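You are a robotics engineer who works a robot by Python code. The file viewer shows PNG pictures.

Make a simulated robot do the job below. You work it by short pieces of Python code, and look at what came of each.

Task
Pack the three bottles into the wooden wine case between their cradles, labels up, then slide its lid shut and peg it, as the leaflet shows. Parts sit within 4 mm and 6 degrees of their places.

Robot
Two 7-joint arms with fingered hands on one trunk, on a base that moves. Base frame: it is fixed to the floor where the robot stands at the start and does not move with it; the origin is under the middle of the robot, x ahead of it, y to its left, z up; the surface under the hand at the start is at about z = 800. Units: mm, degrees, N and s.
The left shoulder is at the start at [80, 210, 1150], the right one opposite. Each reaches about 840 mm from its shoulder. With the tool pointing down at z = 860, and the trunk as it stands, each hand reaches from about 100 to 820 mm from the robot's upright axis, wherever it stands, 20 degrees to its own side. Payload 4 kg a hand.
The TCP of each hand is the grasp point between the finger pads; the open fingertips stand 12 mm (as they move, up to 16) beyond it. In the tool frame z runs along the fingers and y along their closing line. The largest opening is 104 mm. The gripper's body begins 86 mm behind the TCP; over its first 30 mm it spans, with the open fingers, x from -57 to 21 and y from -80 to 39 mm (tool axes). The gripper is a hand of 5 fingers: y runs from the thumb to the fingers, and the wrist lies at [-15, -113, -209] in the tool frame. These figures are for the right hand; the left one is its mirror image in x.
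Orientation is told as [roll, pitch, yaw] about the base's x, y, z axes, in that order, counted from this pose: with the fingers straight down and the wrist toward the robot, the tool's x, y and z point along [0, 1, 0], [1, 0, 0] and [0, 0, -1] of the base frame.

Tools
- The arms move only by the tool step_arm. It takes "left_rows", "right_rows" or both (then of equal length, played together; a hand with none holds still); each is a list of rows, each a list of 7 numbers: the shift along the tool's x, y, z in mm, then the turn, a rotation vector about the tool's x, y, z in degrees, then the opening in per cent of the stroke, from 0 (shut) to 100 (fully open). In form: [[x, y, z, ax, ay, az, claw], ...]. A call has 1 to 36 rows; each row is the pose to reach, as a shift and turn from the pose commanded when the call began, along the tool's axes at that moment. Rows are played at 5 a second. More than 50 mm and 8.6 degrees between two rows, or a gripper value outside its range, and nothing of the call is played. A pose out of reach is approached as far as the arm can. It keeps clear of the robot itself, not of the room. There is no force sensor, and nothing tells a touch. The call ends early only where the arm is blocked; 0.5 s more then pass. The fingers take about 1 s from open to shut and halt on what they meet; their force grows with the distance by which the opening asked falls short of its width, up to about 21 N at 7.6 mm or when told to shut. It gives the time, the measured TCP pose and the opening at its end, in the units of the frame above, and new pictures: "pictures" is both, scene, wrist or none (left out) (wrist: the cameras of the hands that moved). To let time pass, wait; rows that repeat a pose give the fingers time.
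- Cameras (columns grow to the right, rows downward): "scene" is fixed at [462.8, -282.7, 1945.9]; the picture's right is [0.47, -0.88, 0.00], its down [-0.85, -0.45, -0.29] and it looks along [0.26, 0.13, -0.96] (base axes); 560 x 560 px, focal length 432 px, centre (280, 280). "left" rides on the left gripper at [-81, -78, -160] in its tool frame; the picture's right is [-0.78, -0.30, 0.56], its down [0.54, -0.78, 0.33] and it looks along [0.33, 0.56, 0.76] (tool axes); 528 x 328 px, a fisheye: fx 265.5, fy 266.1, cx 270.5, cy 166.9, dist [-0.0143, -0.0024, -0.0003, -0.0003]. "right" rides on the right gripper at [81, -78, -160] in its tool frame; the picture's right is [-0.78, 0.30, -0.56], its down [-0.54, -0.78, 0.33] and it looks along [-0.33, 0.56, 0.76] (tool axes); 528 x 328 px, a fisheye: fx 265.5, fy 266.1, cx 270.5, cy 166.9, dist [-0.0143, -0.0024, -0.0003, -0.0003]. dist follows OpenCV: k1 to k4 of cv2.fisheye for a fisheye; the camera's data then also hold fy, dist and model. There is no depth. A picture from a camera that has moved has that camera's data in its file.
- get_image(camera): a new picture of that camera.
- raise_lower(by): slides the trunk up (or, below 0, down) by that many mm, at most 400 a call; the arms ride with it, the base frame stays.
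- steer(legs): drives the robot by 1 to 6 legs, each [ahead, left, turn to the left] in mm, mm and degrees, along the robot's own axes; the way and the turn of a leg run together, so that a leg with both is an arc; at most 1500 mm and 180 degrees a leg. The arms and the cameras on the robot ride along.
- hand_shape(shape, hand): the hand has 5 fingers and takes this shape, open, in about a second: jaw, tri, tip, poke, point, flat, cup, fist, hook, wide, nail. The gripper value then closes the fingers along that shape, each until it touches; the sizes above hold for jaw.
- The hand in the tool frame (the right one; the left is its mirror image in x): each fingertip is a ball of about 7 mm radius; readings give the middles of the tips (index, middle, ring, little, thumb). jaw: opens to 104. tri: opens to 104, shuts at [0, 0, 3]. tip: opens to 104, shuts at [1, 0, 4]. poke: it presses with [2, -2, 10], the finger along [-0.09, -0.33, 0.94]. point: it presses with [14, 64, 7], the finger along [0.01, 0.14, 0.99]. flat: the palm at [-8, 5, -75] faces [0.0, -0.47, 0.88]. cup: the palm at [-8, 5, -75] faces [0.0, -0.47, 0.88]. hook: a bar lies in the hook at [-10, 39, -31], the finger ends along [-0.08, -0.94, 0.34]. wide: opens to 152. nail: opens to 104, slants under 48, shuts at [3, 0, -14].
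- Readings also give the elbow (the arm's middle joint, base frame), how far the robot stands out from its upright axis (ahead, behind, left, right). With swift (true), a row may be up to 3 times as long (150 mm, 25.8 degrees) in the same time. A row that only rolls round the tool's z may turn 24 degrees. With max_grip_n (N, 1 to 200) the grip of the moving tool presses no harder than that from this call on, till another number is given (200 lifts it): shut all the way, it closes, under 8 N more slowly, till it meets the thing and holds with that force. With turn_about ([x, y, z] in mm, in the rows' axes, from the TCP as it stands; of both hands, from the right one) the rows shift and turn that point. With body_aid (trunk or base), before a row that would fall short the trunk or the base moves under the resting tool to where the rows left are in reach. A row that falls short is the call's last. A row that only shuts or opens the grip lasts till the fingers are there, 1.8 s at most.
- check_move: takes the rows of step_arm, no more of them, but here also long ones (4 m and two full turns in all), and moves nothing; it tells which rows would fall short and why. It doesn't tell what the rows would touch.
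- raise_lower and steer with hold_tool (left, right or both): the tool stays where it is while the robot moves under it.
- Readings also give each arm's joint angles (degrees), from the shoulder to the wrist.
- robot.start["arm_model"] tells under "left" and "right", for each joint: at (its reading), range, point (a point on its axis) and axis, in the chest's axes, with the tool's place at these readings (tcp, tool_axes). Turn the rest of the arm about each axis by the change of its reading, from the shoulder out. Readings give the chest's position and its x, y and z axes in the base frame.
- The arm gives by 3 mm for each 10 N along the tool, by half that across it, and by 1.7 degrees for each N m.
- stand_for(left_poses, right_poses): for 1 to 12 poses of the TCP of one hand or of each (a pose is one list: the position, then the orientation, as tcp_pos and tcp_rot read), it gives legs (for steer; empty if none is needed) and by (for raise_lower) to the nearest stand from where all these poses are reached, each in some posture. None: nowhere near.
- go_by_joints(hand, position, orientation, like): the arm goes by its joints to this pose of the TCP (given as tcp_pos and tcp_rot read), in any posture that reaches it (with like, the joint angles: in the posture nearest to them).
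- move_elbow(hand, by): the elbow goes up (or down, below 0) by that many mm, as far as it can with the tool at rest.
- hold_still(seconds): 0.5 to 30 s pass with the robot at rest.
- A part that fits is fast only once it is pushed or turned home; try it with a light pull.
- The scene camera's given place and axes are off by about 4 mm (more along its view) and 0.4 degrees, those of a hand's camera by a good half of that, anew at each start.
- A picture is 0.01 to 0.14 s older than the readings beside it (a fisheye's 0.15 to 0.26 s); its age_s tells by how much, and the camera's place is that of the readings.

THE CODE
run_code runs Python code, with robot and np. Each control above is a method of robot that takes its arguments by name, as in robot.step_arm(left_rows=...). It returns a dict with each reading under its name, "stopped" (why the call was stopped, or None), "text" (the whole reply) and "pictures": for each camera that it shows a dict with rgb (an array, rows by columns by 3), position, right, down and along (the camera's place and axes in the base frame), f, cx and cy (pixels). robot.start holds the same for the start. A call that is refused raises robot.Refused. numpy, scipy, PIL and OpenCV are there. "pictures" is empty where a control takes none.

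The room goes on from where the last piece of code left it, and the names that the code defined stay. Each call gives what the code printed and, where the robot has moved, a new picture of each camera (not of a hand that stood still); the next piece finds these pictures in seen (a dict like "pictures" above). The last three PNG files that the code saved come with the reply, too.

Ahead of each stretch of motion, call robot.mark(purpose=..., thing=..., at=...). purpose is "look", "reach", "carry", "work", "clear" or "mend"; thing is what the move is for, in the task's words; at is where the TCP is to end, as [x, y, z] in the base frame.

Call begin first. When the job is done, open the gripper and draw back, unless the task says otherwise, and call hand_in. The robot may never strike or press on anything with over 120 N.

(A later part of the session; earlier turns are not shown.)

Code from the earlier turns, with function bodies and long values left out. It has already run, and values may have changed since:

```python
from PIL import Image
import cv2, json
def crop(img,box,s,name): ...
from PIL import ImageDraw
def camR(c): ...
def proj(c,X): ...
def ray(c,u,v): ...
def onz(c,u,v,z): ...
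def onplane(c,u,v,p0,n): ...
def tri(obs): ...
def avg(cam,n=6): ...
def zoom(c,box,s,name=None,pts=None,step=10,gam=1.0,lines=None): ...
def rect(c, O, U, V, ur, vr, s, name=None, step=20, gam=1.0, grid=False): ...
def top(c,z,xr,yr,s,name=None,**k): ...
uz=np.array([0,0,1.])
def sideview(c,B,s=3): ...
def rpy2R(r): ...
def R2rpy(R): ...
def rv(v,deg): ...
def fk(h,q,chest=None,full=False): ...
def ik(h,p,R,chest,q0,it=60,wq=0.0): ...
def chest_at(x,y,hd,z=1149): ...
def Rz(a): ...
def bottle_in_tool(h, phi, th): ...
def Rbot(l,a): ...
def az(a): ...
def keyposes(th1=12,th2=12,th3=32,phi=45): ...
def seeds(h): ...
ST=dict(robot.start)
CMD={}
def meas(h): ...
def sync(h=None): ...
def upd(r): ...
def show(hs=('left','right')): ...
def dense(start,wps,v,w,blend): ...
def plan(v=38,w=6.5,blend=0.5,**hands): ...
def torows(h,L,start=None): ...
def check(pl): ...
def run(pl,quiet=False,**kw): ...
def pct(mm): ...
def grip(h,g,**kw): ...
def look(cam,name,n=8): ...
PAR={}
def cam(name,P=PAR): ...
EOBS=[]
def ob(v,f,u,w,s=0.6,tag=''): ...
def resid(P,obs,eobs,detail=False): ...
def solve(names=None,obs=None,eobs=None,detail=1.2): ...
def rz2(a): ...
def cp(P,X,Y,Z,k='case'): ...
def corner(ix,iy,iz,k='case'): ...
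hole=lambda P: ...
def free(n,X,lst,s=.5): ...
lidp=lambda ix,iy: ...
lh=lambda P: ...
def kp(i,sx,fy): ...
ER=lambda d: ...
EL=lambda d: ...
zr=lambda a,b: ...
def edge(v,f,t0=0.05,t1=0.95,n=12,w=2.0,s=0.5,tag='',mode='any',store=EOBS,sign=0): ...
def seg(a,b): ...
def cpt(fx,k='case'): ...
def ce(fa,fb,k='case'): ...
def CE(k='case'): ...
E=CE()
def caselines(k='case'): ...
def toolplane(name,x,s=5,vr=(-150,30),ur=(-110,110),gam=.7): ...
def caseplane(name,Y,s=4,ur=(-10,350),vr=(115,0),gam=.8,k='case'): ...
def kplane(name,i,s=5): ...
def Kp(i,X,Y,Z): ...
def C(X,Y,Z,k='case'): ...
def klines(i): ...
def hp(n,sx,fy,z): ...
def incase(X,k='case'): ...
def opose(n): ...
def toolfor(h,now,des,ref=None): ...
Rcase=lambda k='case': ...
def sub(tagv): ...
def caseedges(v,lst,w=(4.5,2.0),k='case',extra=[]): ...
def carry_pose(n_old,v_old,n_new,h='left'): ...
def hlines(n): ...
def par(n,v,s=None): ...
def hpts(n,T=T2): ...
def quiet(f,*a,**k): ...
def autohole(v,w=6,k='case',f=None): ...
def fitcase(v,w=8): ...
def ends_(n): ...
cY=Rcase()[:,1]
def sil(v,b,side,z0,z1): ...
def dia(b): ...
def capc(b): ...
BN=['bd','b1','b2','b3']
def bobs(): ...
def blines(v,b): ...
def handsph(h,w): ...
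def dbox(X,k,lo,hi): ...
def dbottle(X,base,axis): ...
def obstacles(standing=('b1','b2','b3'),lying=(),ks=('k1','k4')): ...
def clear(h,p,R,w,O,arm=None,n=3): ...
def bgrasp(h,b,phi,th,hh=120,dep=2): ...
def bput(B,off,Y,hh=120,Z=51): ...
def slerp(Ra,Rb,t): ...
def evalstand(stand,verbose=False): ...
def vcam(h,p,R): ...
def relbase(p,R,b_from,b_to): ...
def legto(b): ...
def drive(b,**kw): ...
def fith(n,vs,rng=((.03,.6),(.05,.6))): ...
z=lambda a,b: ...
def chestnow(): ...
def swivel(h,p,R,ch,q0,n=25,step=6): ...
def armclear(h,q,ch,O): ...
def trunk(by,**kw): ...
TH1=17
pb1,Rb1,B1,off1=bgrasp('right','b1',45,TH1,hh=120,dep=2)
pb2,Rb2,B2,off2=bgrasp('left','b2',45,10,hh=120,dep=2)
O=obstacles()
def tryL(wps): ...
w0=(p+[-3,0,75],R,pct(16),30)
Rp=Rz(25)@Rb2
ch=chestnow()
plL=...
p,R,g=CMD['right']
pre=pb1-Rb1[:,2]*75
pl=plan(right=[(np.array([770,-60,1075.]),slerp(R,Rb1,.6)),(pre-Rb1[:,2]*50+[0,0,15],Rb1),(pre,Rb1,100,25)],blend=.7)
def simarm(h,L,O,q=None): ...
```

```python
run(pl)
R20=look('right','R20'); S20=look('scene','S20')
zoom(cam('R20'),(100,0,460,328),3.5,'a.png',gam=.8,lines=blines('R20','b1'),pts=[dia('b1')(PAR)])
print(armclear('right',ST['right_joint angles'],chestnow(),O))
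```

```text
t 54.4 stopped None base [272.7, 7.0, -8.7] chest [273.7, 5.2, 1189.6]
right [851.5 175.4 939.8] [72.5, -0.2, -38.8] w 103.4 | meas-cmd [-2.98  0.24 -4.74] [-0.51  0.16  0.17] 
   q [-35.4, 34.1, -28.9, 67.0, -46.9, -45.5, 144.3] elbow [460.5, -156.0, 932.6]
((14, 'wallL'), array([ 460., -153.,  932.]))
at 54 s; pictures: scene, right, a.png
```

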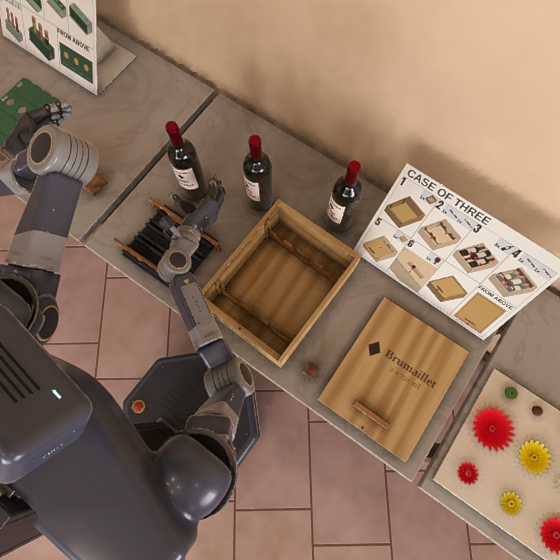

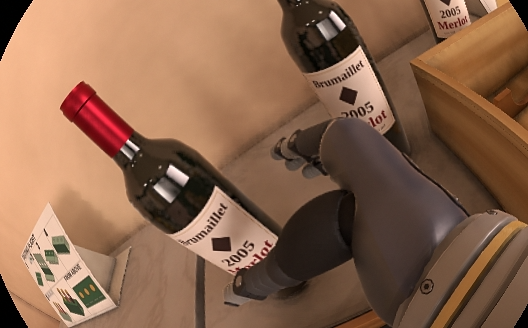

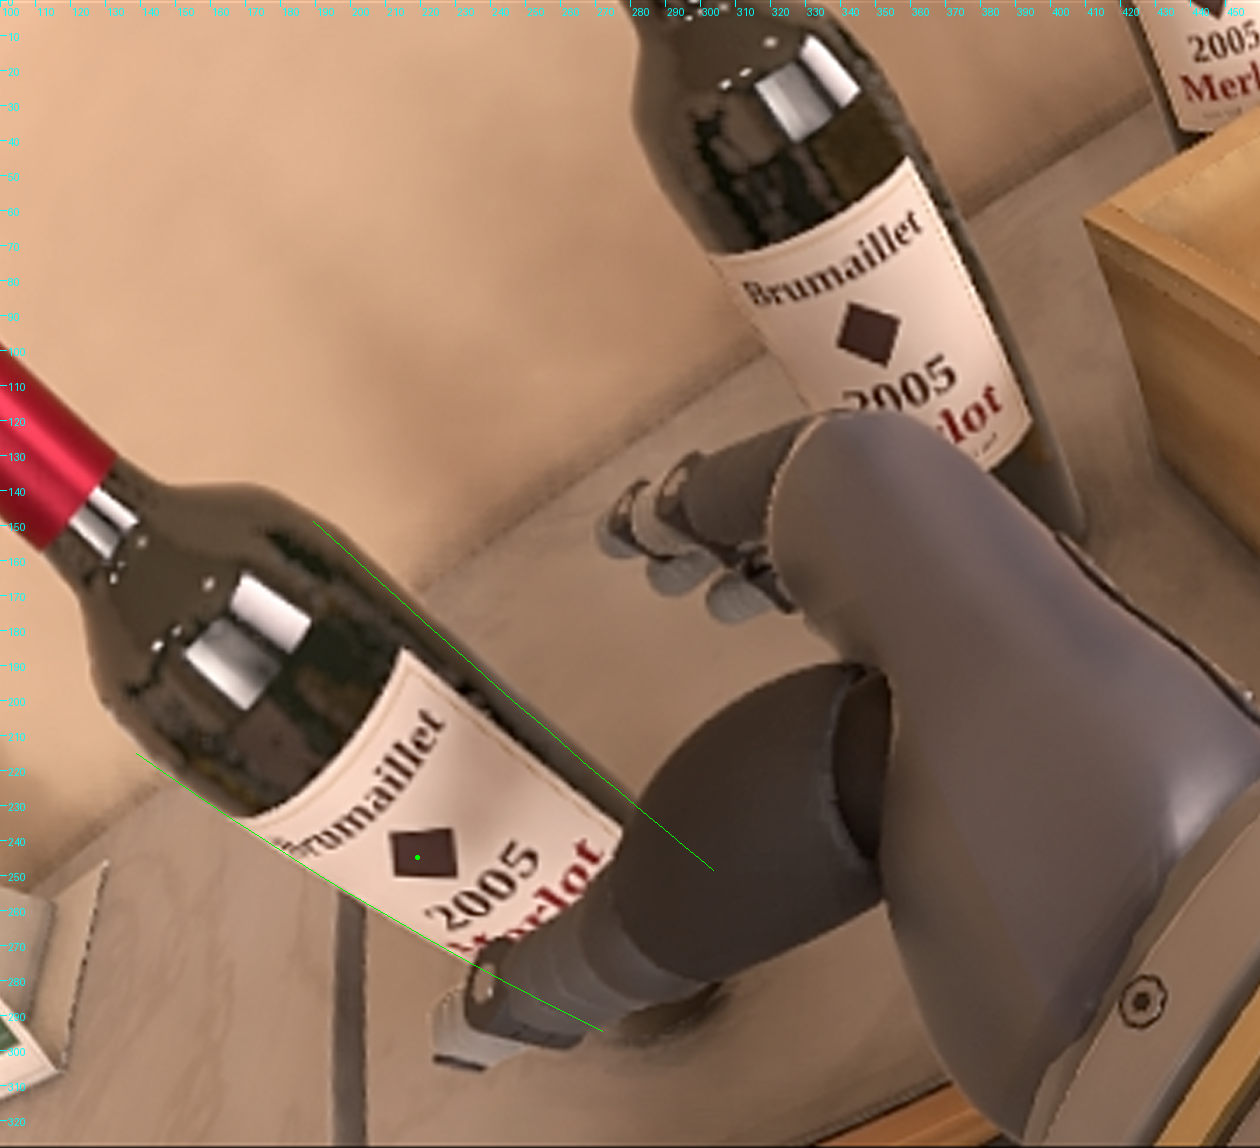

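```python
z=lambda a,b:(100+a/3.5,b/3.5)
ob('R20',dia('b1'),*z(425,853),.4,'dia1'); ob('R20',dia('b2'),*z(869,335),.4,'dia2'); ob('R20',corner(1,1,1),*z(1083,217),.6,'BL')
edge('R20',E['topB'],.03,.25,mode='sat',tag='topB',w=4)
EOBS[:]=[o for o in EOBS if not (o[5].startswith('sil') and o[5].endswith('-1') and o[0] in('L1','L12','R0','R1','L6','L0'))]
for v,b,side,z0,z1 in [('R20','b1',1,135,188),('R20','b1',-1,165,188),('R20','b2',1,120,188),('R20','b2',-1,165,188),('L12','b1',-1,165,188),('L1','b1',-1,165,188),('L14','b2',-1,165,188),('L14','b2',1,100,188),('L15','b3',-1,165,188),('L15','b3',1,140,188),('R15','b3',1,130,188),('R15','b3',-1,160,188)]:
    edge(v,sil(v,b,side,z0,z1),0,1,n=8,w=4.5,tag='sil'+b+str(side),s=.5)
ob('L14',dia('b2'),140+200/3.6,271/3.6,.5,'dia2'); ob('L14',hole,140+944/3.6,685/3.6,.3,'hole')
quiet(caseedges,'L14',[('topB',.1,.8,'sat'),('topL',.15,.7,'sat'),('botF',.1,.9,'sat'),('inF',.2,.9,'lum')])
o,e=bobs(); o2,e2=sub(['R20']); 
SD=solve(BN+['v_R20'],o+[x for x in o2 if x[4]=='BL'],e+[x for x in e2 if x[5]=='topB'])
for n in BN+['v_R20']: print(n,PAR[n],SD[n])
c=cam('R20'); Bxy=PAR['b1'][:2]; d=np.r_[Bxy-c['position'][:2],0]; d/=np.linalg.norm(d)
rect(c,np.r_[Bxy,PAR['zt']],[d[1],-d[0],0],uz,(-60,60),(310,60),4.5,'a.png',step=10,grid=True)
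```

```text
L0 silb11 edge mean -0.09 sd 0.12 n 5
L0 silb21 edge mean -0.16 sd 0.27 n 10
L1 silb11 edge mean -0.05 sd 0.17 n 10
L12 silb11 edge mean 0.23 sd 0.15 n 9
R0 silb31 edge mean -0.19 sd 0.70 n 10
R1 silb31 edge mean -0.19 sd 0.22 n 10
L3 silb31 edge mean -0.27 sd 0.05 n 4
L6 silb31 edge mean 0.09 sd 0.27 n 9
R20 silb11 edge mean 0.48 sd 0.32 n 8
R20 silb1-1 edge mean -0.24 sd 0.44 n 8
R20 silb21 edge mean -1.29 sd 2.36 n 8
R20 silb2-1 edge mean 0.17 sd 0.27 n 8
L12 silb1-1 edge mean -0.44 sd 0.16 n 8
L1 silb1-1 edge mean -0.08 sd 0.28 n 8
L14 silb2-1 edge mean 0.40 sd 0.29 n 8
L14 silb21 edge mean -0.02 sd 0.13 n 8
L15 silb3-1 edge mean 0.36 sd 0.14 n 8
L15 silb31 edge mean -0.06 sd 1.08 n 8
R15 silb31 edge mean -0.36 sd 0.19 n 8
R15 silb3-1 edge mean -0.04 sd 0.32 n 8
R20 topB edge mean -0.39 sd 0.12 n 12
rms 0.7796656899986734
bd [ 35.73 127.24 295.41] [0.09 0.32 0.82]
b1 [899.4  232.64 186.89] [0.58 0.22 0.4 ]
b2 [958.18  44.74 153.25] [0.57 0.26 0.74]
b3 [1003.05 -186.11  142.38] [0.39 0.17 0.7 ]
v_R20 [-0.51  2.52  0.1  -0.01  0.07 -0.15] [0.48 0.31 0.44 0.11 0.17 0.14]
at 54 s; pictures: a.png
```

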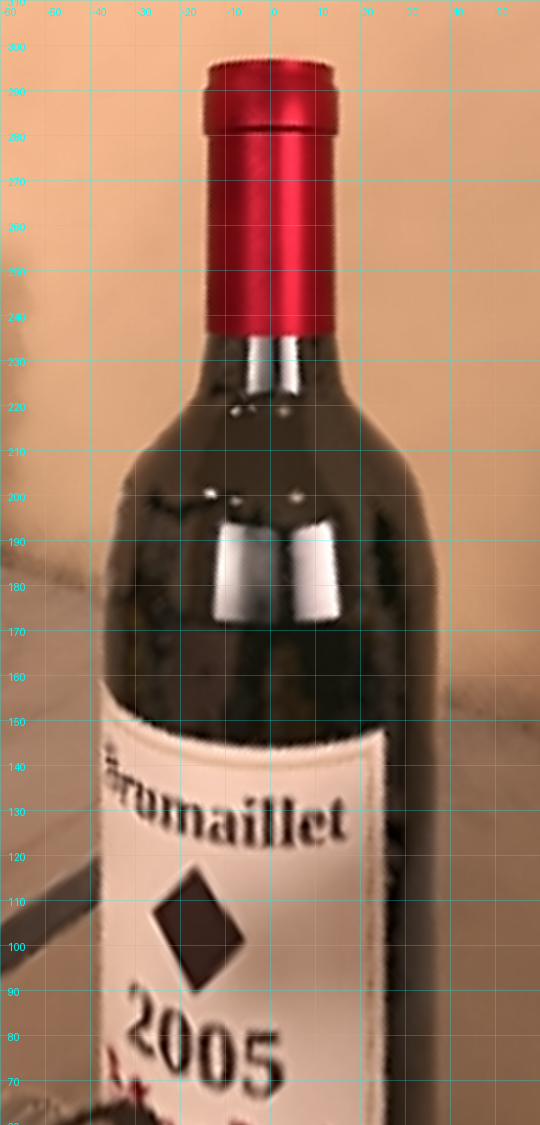

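```python
sync('right')
pb1,Rb1,B1,off1=bgrasp('right','b1',45,TH1,hh=119,dep=1.5)
tgt=pb1-PAR['v_R20'][:3]*0.8
pl=plan(right=[(tgt,Rb1,100,20)],blend=.5); check(pl); run(pl)
R21=look('right','R21',4)
zoom(cam('R21'),(100,0,460,328),3,'a.png',gam=.8,lines=blines('R21','b1'),pts=[dia('b1')(PAR)])
```

```text
6 rows: every row is in reach
right fingertips at the last pose, as now bent (base frame): [[947.0, 196.0, 928.0], [945.0, 193.0, 912.0], [940.0, 186.0, 897.0], [925.0, 169.0, 888.0], [854.0, 267.0, 923.0]]
t 56.0 stopped None base [272.7, 7.0, -8.7] chest [273.9, 5.5, 1189.6]
right [898.8 227.8 922. ] [73.3, 0.0, -38.1] w 103.4 | meas-cmd [-0.34 -1.16  0.32] [ 0.24 -0.19  0.01] 
   q [-42.5, 48.3, -28.5, 40.2, -54.1, -38.7, 161.1] elbow [501.2, -105.4, 978.1]
at 56 s; pictures: scene, right, a.png
```

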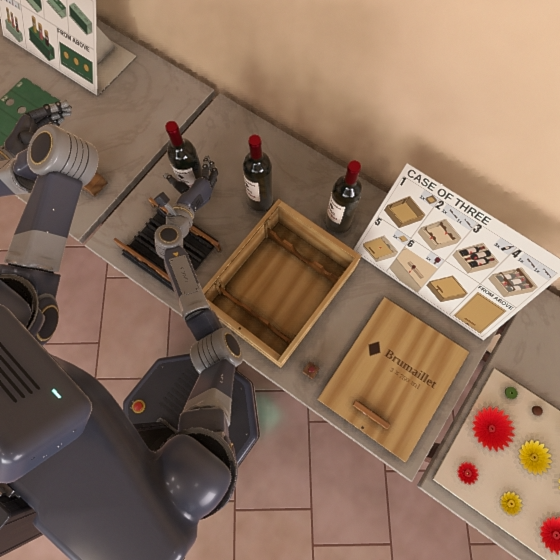

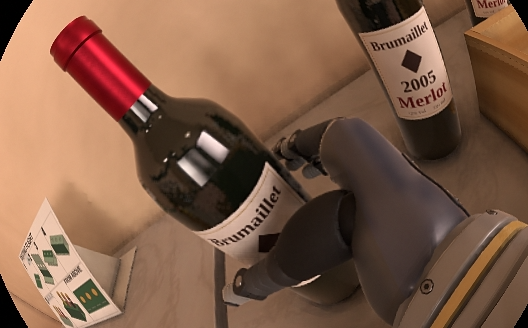

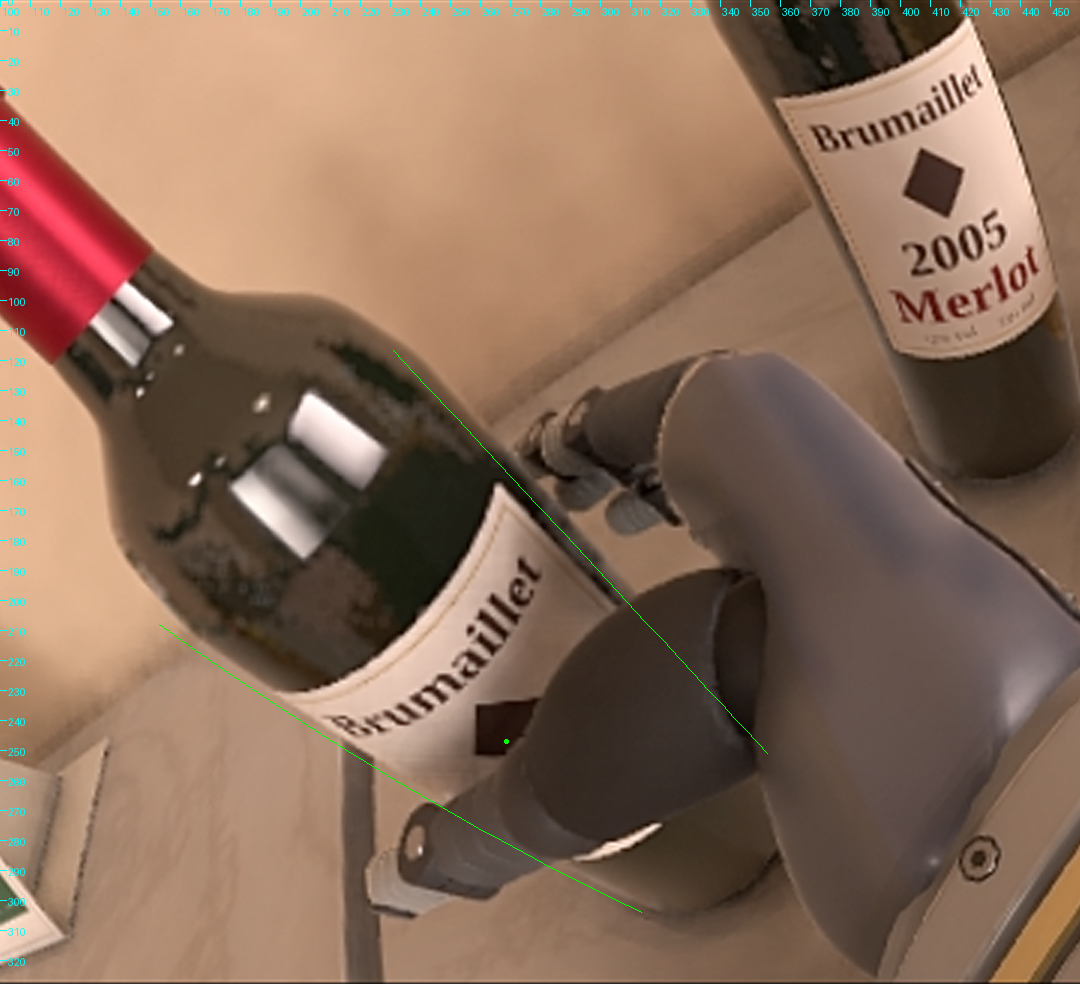

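```python
grip('right',0,max_grip_n=200); print(ST['right_fingertips'])
R22=look('right','R22',6)
zoom(cam('R22'),(30,0,400,328),3.6,'a.png',gam=.8)
```

```text
t 57.8 stopped None base [272.7, 7.0, -8.7] chest [273.6, 5.2, 1190.0]
right [897.6 228.5 922.4] [73.2, -0.1, -38.1] w 65.4 | meas-cmd [-1.54 -0.46  0.72] [ 0.1  -0.2   0.01] 
   q [-42.5, 48.3, -28.5, 40.2, -54.1, -38.8, 161.0] elbow [501.2, -105.4, 978.1]
[[6.3, 40.7, 4.3], [-10.4, 41.7, 3.7], [-28.6, 41.4, -0.3], [-42.1, 38.6, -12.4], [-0.5, -40.1, 3.0]]
at 58 s; pictures: scene, right, a.png
```

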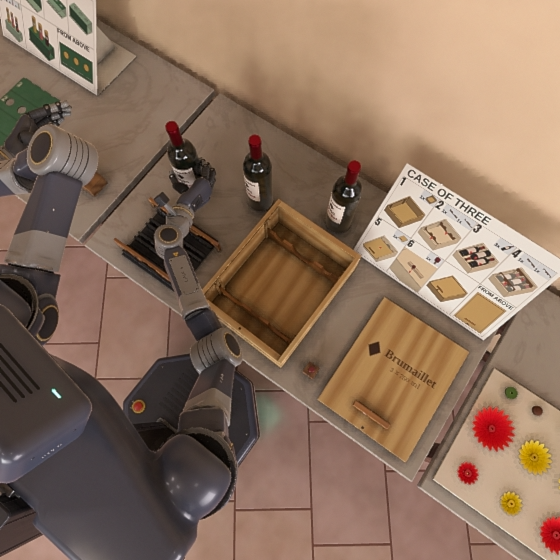

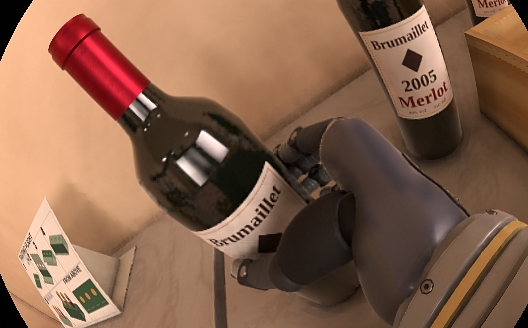

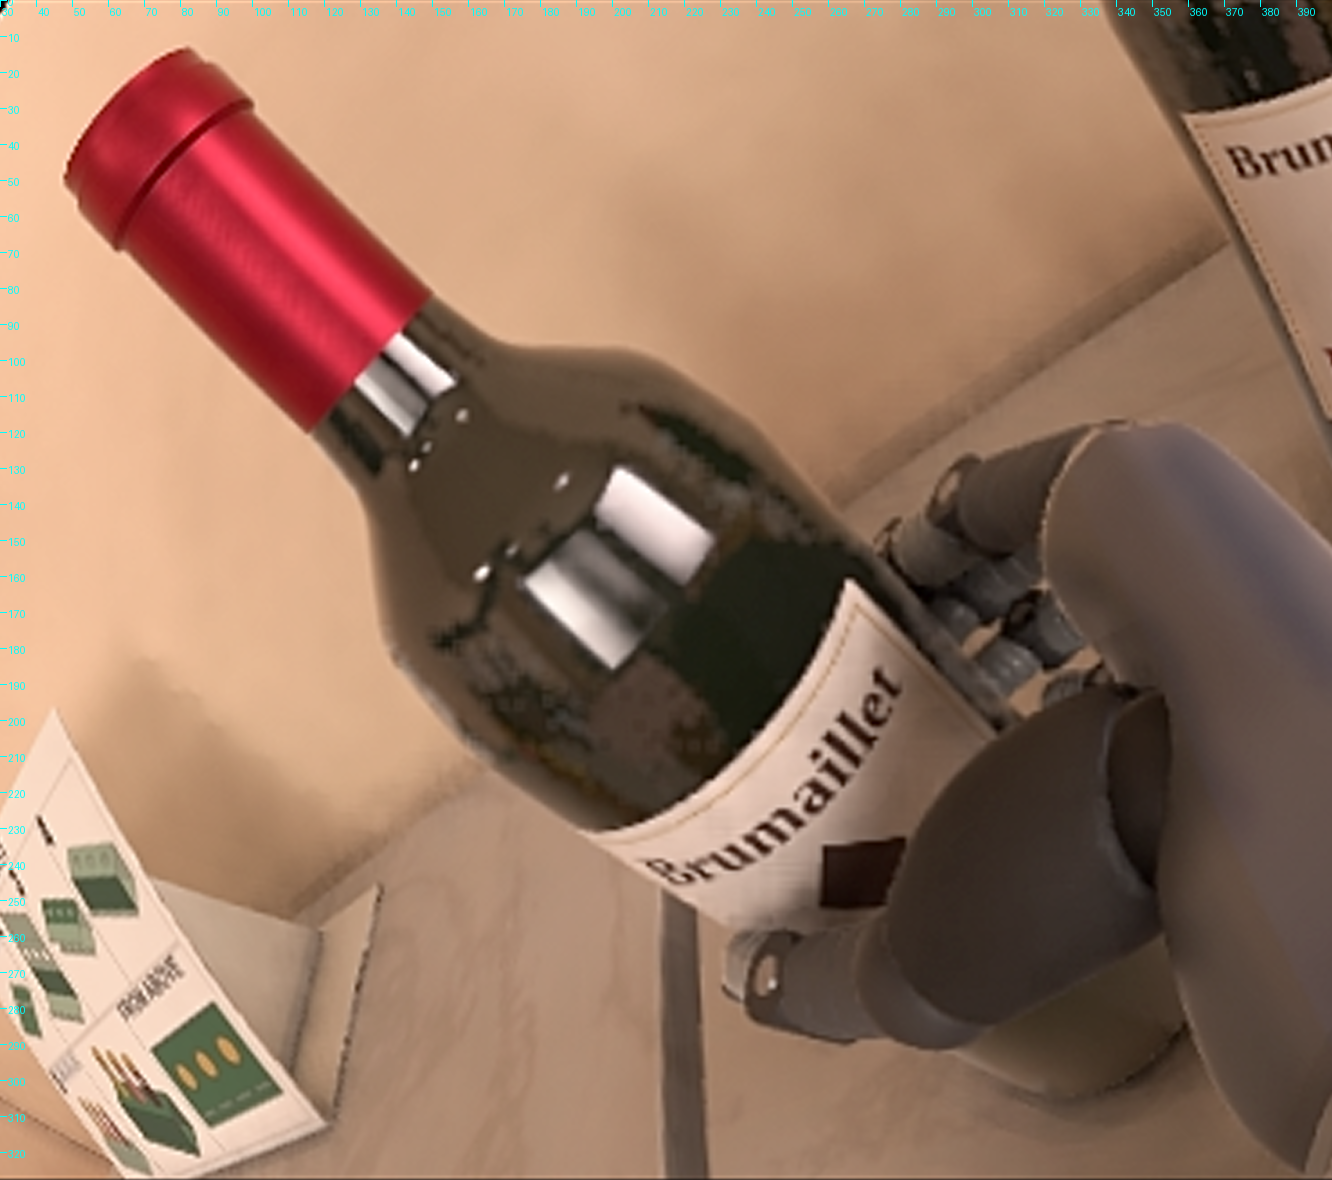

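```python
pp1,RR1=bput(B1,off1,80,hh=119)
robot.mark(purpose='carry',thing='first bottle',at=list(map(float,pp1)))
p,R,g=CMD['right']
run(plan(right=[(p+[0,0,25],R,0,10)],blend=.5)); print(ST['right_fingertips'])
R23=look('right','R23',6)
a=zoom(cam('R22'),(30,0,400,328),2); b=zoom(cam('R23'),(30,0,400,328),2)
Image.fromarray(np.hstack([a,b])).save('a.png')
```

```text
t 59.6 stopped None base [272.7, 7.0, -8.7] chest [277.5, 6.5, 1190.2]
right [898.1 228.2 948.2] [73.2, 0.2, -38.4] w 63.4 | meas-cmd [-1.04 -0.76  1.52] [ 0.28  0.03 -0.29] 
   q [-42.1, 48.3, -27.1, 45.4, -49.2, -40.9, 153.5] elbow [502.9, -106.8, 977.6]
[[5.2, 40.4, 4.3], [-11.5, 43.1, 4.1], [-27.6, 42.2, -0.4], [-42.3, 37.1, -11.9], [-2.3, -39.9, 2.8]]
at 60 s; pictures: scene, right, a.png
```

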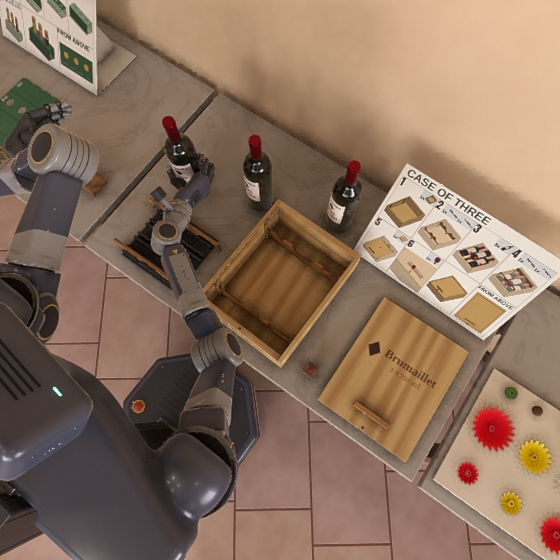

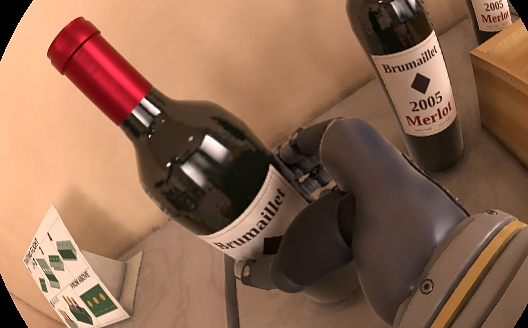

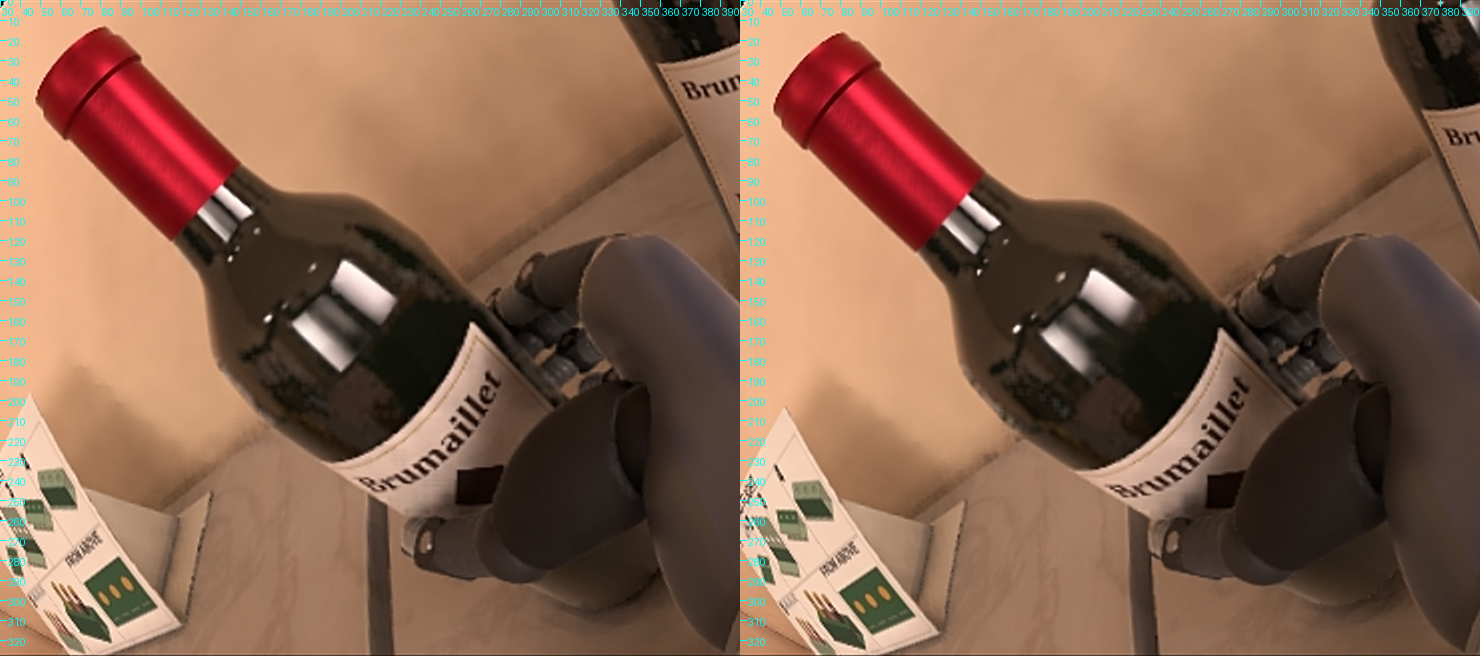

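```python
def heldclear(p,R,B,off,hh,O):
    c=p+R@off; a=R@B[:,2]; s=np.array([20,50,80,110,140,170,190,215,240,265,285.]); r=np.array([40,37,37,37,37,37,35,24,15,15,16.])
    X=c+np.outer(s-hh,a); return min((round(float((f(X)-r).min())),k) for k,f in O.items())
O=obstacles(('b2','b3'))
p,R,g=CMD['right']
over=pp1+[0,0,125]-cY*12
wps=[(p+[-15,-10,75],R,0,22),(np.array([790,140,1075.]),slerp(R,RR1,.15)),(np.array([735,20,1050.]),slerp(R,RR1,.6)),(over,RR1)]
pl=plan(right=wps,v=26,w=5,blend=.8); check(pl)
print([heldclear(p,R,B1,off1,119,O) for p,R,g in pl['right']])
q=simarm('right',[(p,R,70) for p,R,g in pl['right']]+[(pp1,RR1,70)],O)
print(R2rpy(RR1),pp1)
```

```text
28 rows: every row is in reach
right fingertips at the last pose, as now bent (base frame): [[725.0, -87.0, 947.0], [708.0, -90.0, 948.0], [694.0, -93.0, 955.0], [683.0, -99.0, 969.0], [727.0, -32.0, 1006.0]]
[(6, 'table'), (15, 'table'), (31, 'table'), (52, 'table'), (71, 'table'), (72, 'k4'), (68, 'k4'), (68, 'k4'), (72, 'k4'), (80, 'k4'), (86, 'k4'), (89, 'k4'), (82, 'wallL'), (70, 'wallL'), (59, 'wallL'), (51, 'wallL'), (44, 'wallL'), (41, 'wallL'), (40, 'wallL'), (38, 'wallL'), (36, 'wallL'), (35, 'wallL'), (36, 'wallL'), (38, 'wallL'), (42, 'wallL'), (45, 'wallL'), (46, 'wallF'), (46, 'wallF')]
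0 [-47.  47. -14.  45. -56. -37. 150.] e0 elb [487. -88. 972.] (25, 'wallL') (75.6, 'b2', 17)
3 [-51.  46.  -4.  55. -51. -40. 134.] e0 elb [471. -78. 967.] (45, 'wallL') (74.5, 'b2', 17)
6 [-52.  42.  -1.  73. -38. -53. 118.] e0 elb [458. -83. 956.] (74, 'wallL') (80.7, 'b2', 17)
9 [-55.  40.   2.  91. -30. -73. 107.] e0 elb [444. -84. 948.] (89, 'wallF') (112.9, 'b2', 6)
12 [-56.  43.   9.  99. -25. -91. 100.] e0 elb [449. -70. 958.] (94, 'wallF') (120.7, 'wallL', 16)
15 [ -72.   56.   39.  100.  -39. -100.   81.] e0 elb [ 416.    7. 1008.] (149, 'wallL') (103.0, 'wallL', 15)
18 [-81.  82.  69.  98. -68. -94.  61.] e0 elb [ 393.   76. 1141.] (244, 'wallL') (92.7, 'wallL', 10)
21 [-74.  97.  86.  91. -86. -90.  57.] e0 elb [ 430.   67. 1226.] (270, 'b2') (77.6, 'wallL', 5)
24 [-61. 103.  99.  81. -99. -93.  60.] e0 elb [ 484.   32. 1260.] (233, 'b3') (76.2, 'wallL', 0)
27 [ -55.  104.  106.   76. -106.  -93.   62.] e0 elb [ 508.   11. 1270.] (205, 'b3') (83.1, 'wallL', 0)
28 [-54.  89. 112.  71. -94. -83.  62.] e0 elb [ 521.   14. 1191.] (151, 'wallL') (3.7, 'floor', 0)
[-17.    45.   -98.99] [728.67 -50.   854.1 ]
at 60 s; pictures: scene
```

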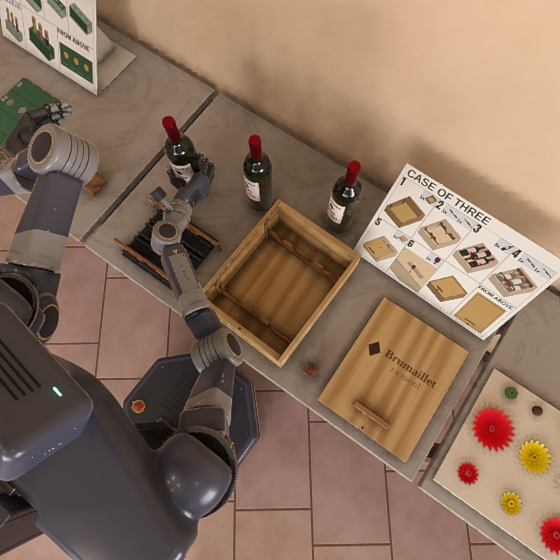

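```python
pl=plan(right=wps[:2]+[(np.array([745,40,1055.]),slerp(R,RR1,.5))],v=26,w=5,blend=.8); run(pl); print(ST['right_fingertips'])
R24=look('right','R24',6)
a=zoom(cam('R23'),(30,0,400,328),2); b=zoom(cam('R24'),(30,0,400,328),2)
Image.fromarray(np.hstack([a,b])).save('a.png')
```

```text
t 64.6 stopped None base [272.7, 7.0, -8.7] chest [275.6, 5.0, 1189.7]
right [ 743.5   39.5 1055.2] [40.4, 32.6, -54.3] w 62.1 | meas-cmd [-1.5 -0.5  0.2] [ 0.14 -0.32  0.09] 
   q [-54.5, 49.7, 18.3, 101.9, -23.1, -114.0, 91.6] elbow [465.7, -54.4, 982.8]
[[5.8, 41.1, 4.4], [-12.2, 44.3, 4.7], [-27.6, 42.2, -0.4], [-41.2, 38.4, -11.5], [-0.1, -38.3, 3.3]]
at 65 s; pictures: scene, right, a.png
```

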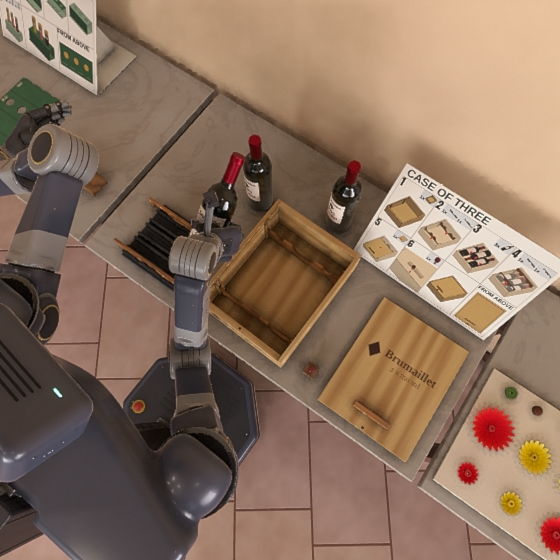

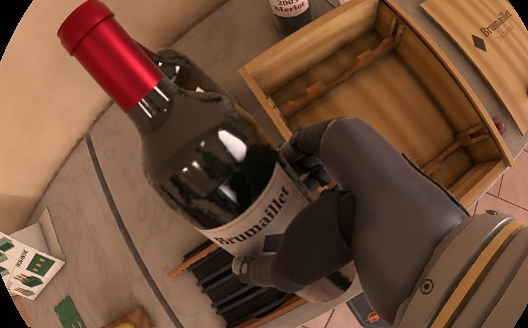

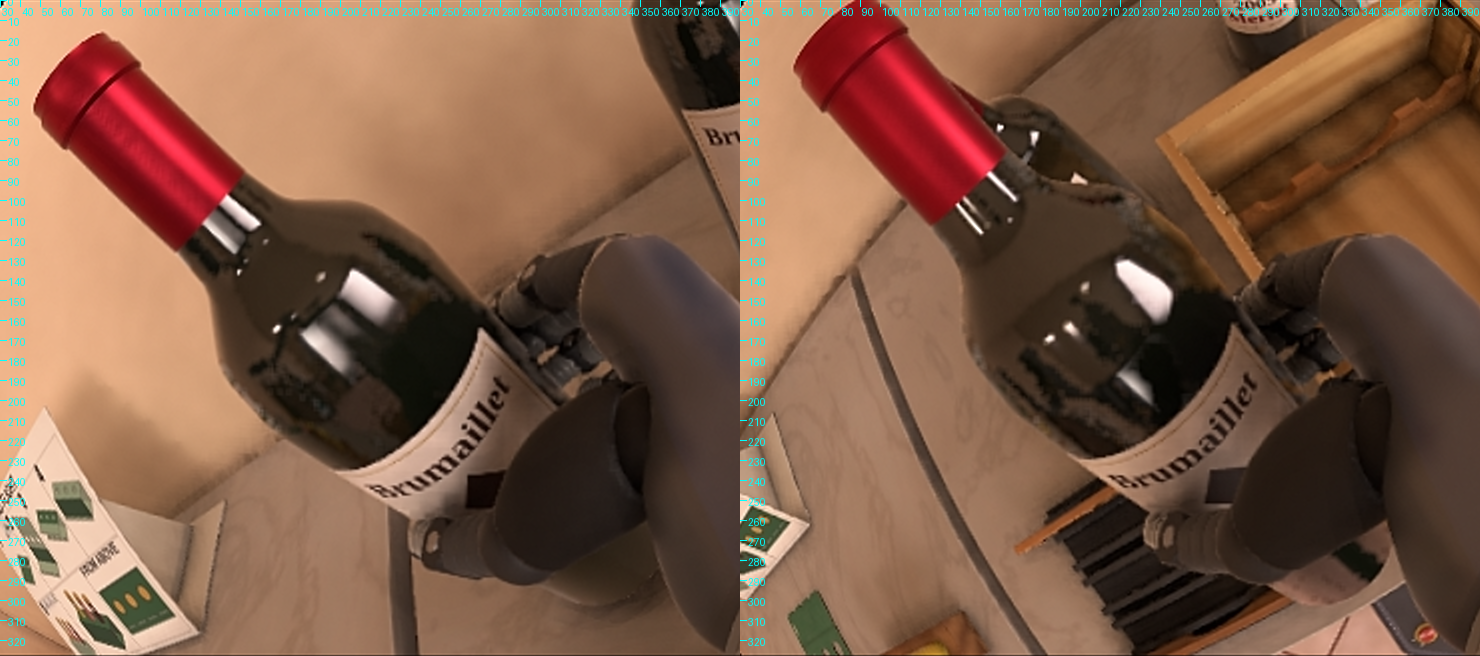

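```python
pl=plan(right=[(np.array([728,-30,1015.]),slerp(CMD['right'][1],RR1,.6)),(pp1+[0,0,112]-cY*10,RR1)],v=24,w=4.5,blend=.8); check(pl)
print([heldclear(p,R,B1,off1,119,O) for p,R,g in pl['right']])
```

```text
14 rows: every row is in reach
right fingertips at the last pose, as now bent (base frame): [[726.0, -86.0, 932.0], [709.0, -88.0, 934.0], [694.0, -91.0, 942.0], [683.0, -97.0, 955.0], [729.0, -31.0, 991.0]]
[(41, 'wallL'), (39, 'wallL'), (35, 'wallL'), (33, 'wallL'), (32, 'wallL'), (33, 'wallL'), (34, 'wallL'), (36, 'wallL'), (36, 'wallL'), (36, 'wallL'), (36, 'wallL'), (35, 'wallF'), (34, 'wallF'), (33, 'wallF')]
at 65 s; pictures: scene
```

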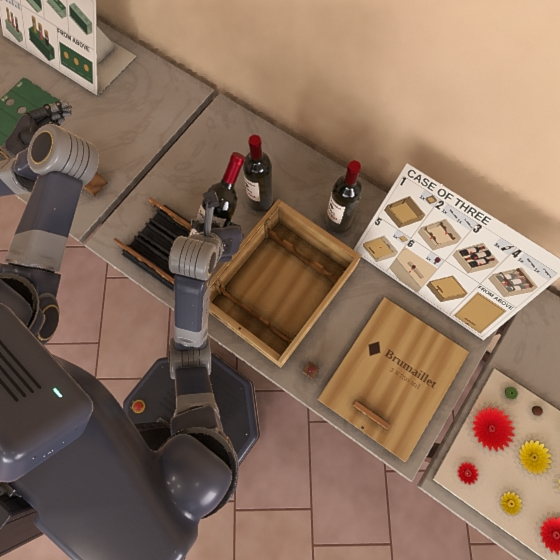

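```python
run(pl); print(ST['right_fingertips'])
R25=look('right','R25'); S25=look('scene','S25')
zoom(cam('R25'),(20,0,528,328),3,'a.png',gam=.8,step=20)
zoom(cam('S25'),(180,170,340,340),7,'b.png',gam=.7)
```

```text
t 67.9 stopped None base [272.7, 7.0, -8.7] chest [276.8, 5.2, 1189.2]
right [727.2 -60.9 965.6] [-16.6, 45.1, -99.1] w 62.5 | meas-cmd [ 0.1  -1.02 -0.5 ] [ 0.05 -0.29 -0.39] 
   q [-56.8, 81.1, 77.9, 77.0, -75.7, -114.1, 62.0] elbow [501.7, 19.8, 1139.9]
[[5.2, 43.1, 4.2], [-10.8, 44.6, 4.0], [-27.6, 42.2, -0.4], [-41.2, 38.4, -11.5], [0.7, -37.7, 3.3]]
at 68 s; pictures: scene, right, a.png, b.png
```

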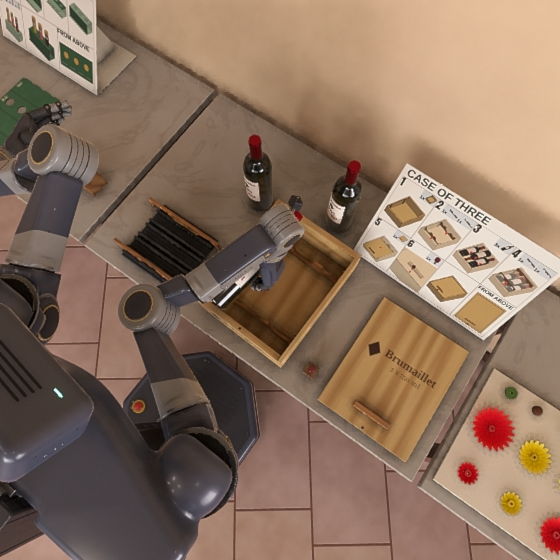

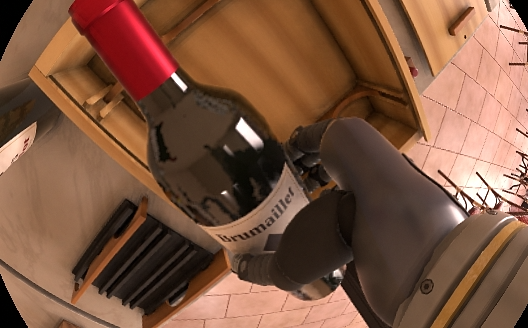

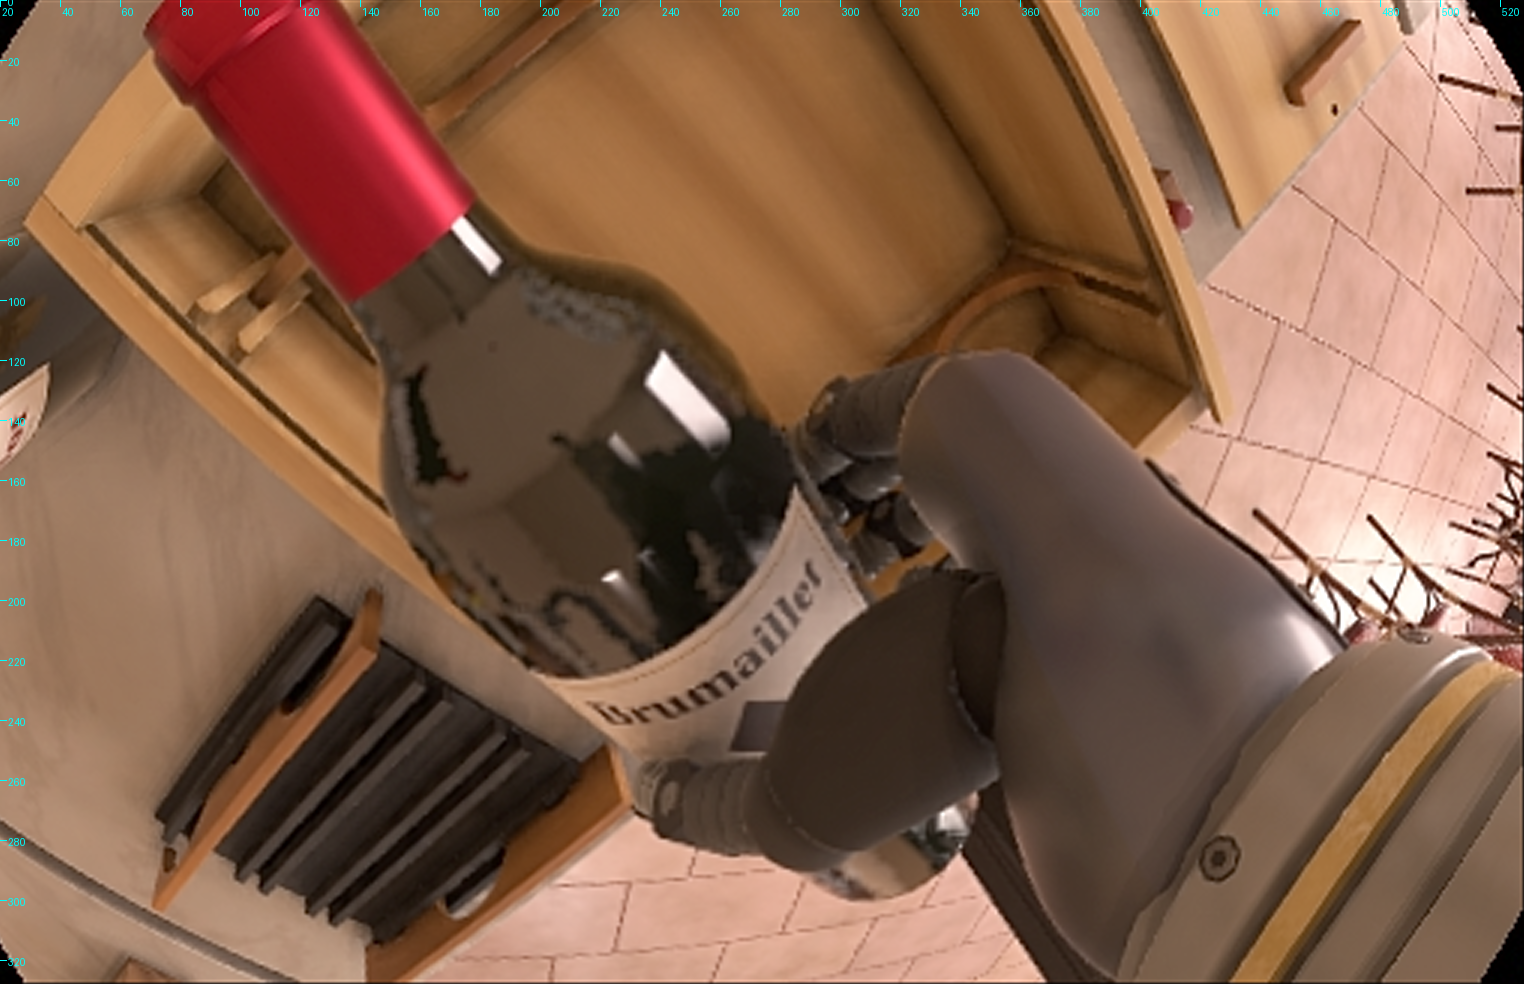

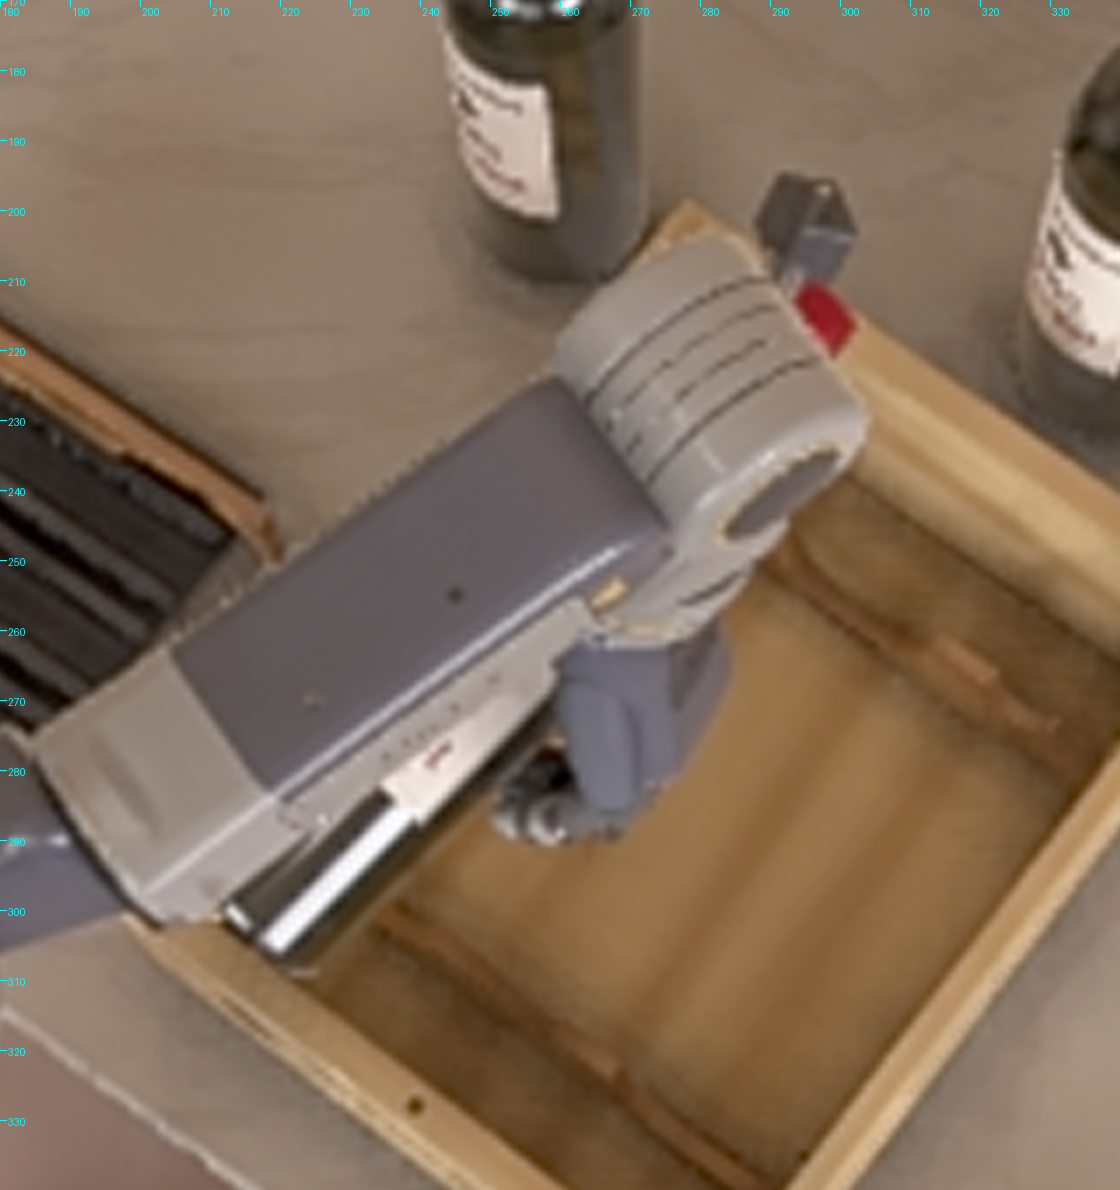

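```python
def refit_case(v,lst,useHole=True):
    o=[];e=[]; 
    par('ctmp',PAR['case']); EE=CE('ctmp')
    for w in (3.5,2):
        e=[]
        for nm,t0,t1,m in lst: edge(v,EE[nm],t0,t1,mode=m,tag=nm,w=w,store=e)
        quiet(solve,['ctmp'],[],e,detail=False)
    print(v,PAR['ctmp']-PAR['case'],np.sqrt(np.mean(resid(PAR,[],e)**2))); return PAR.pop('ctmp')
SL=[('topB',.6,.95,'sat'),('botR',.05,.8,'sat'),('botF',.5,.95,'sat'),('inF',.5,.95,'lum'),('inR',.25,.7,'lum')]
for v in('S1','S12','S15','S19','S20','S25'): cnew=refit_case(v,SL)
# unwrap label from standing views
def unwrap(v,pose,hr=(185,40),ar=(-80,80),s=6,name=None,r=36.3):
    c=cam(v); aa,hh=np.meshgrid(np.arange(ar[0],ar[1],1/(s*.634)),np.arange(hr[0],hr[1],-1/s))
    X=pose[0]+np.stack([r*np.cos(np.radians(aa)),r*np.sin(np.radians(aa)),hh],-1)@pose[1].T
    q=proj(c,X).astype(np.float32); im=Image.fromarray(cv2.remap(c['rgb'],q[...,0],q[...,1],cv2.INTER_CUBIC)); d=ImageDraw.Draw(im,'RGBA')
    for a in range(int(np.ceil(ar[0]/10)*10),ar[1],10): x=(a-ar[0])*s*.634; d.line([(x,0),(x,im.height)],fill=(0,255,255,60)); d.text((x+2,2),str(a),fill=(0,255,255))
    for h in range(int(hr[0]//10*10),hr[1],-10): y=(hr[0]-h)*s; d.line([(0,y),(im.width,y)],fill=(0,255,255,60)); d.text((2,y),str(h),fill=(0,255,255))
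    return np.array(im)
def standing(b): return np.r_[PAR[b][:2],PAR['zt']],Rz(PAR[b][2])
Image.fromarray(np.hstack([unwrap('R20',standing('b1')),unwrap('L12',standing('b1'))])).save('a.png')
```

```text
S1 [ 0.16 -0.27  0.01] 0.12936108831227452
S12 [ 0.14 -0.19 -0.01] 0.1404926713260327
S15 [ 0.07 -0.26 -0.01] 0.15631233124187477
S19 [ 3.34  0.62 -0.29] 0.17327995658745038
S20 [ 3.39  0.7  -0.3 ] 0.15942886404073614
S25 [ 3.33  0.66 -0.29] 0.177283853852914
at 68 s; pictures: a.png
```

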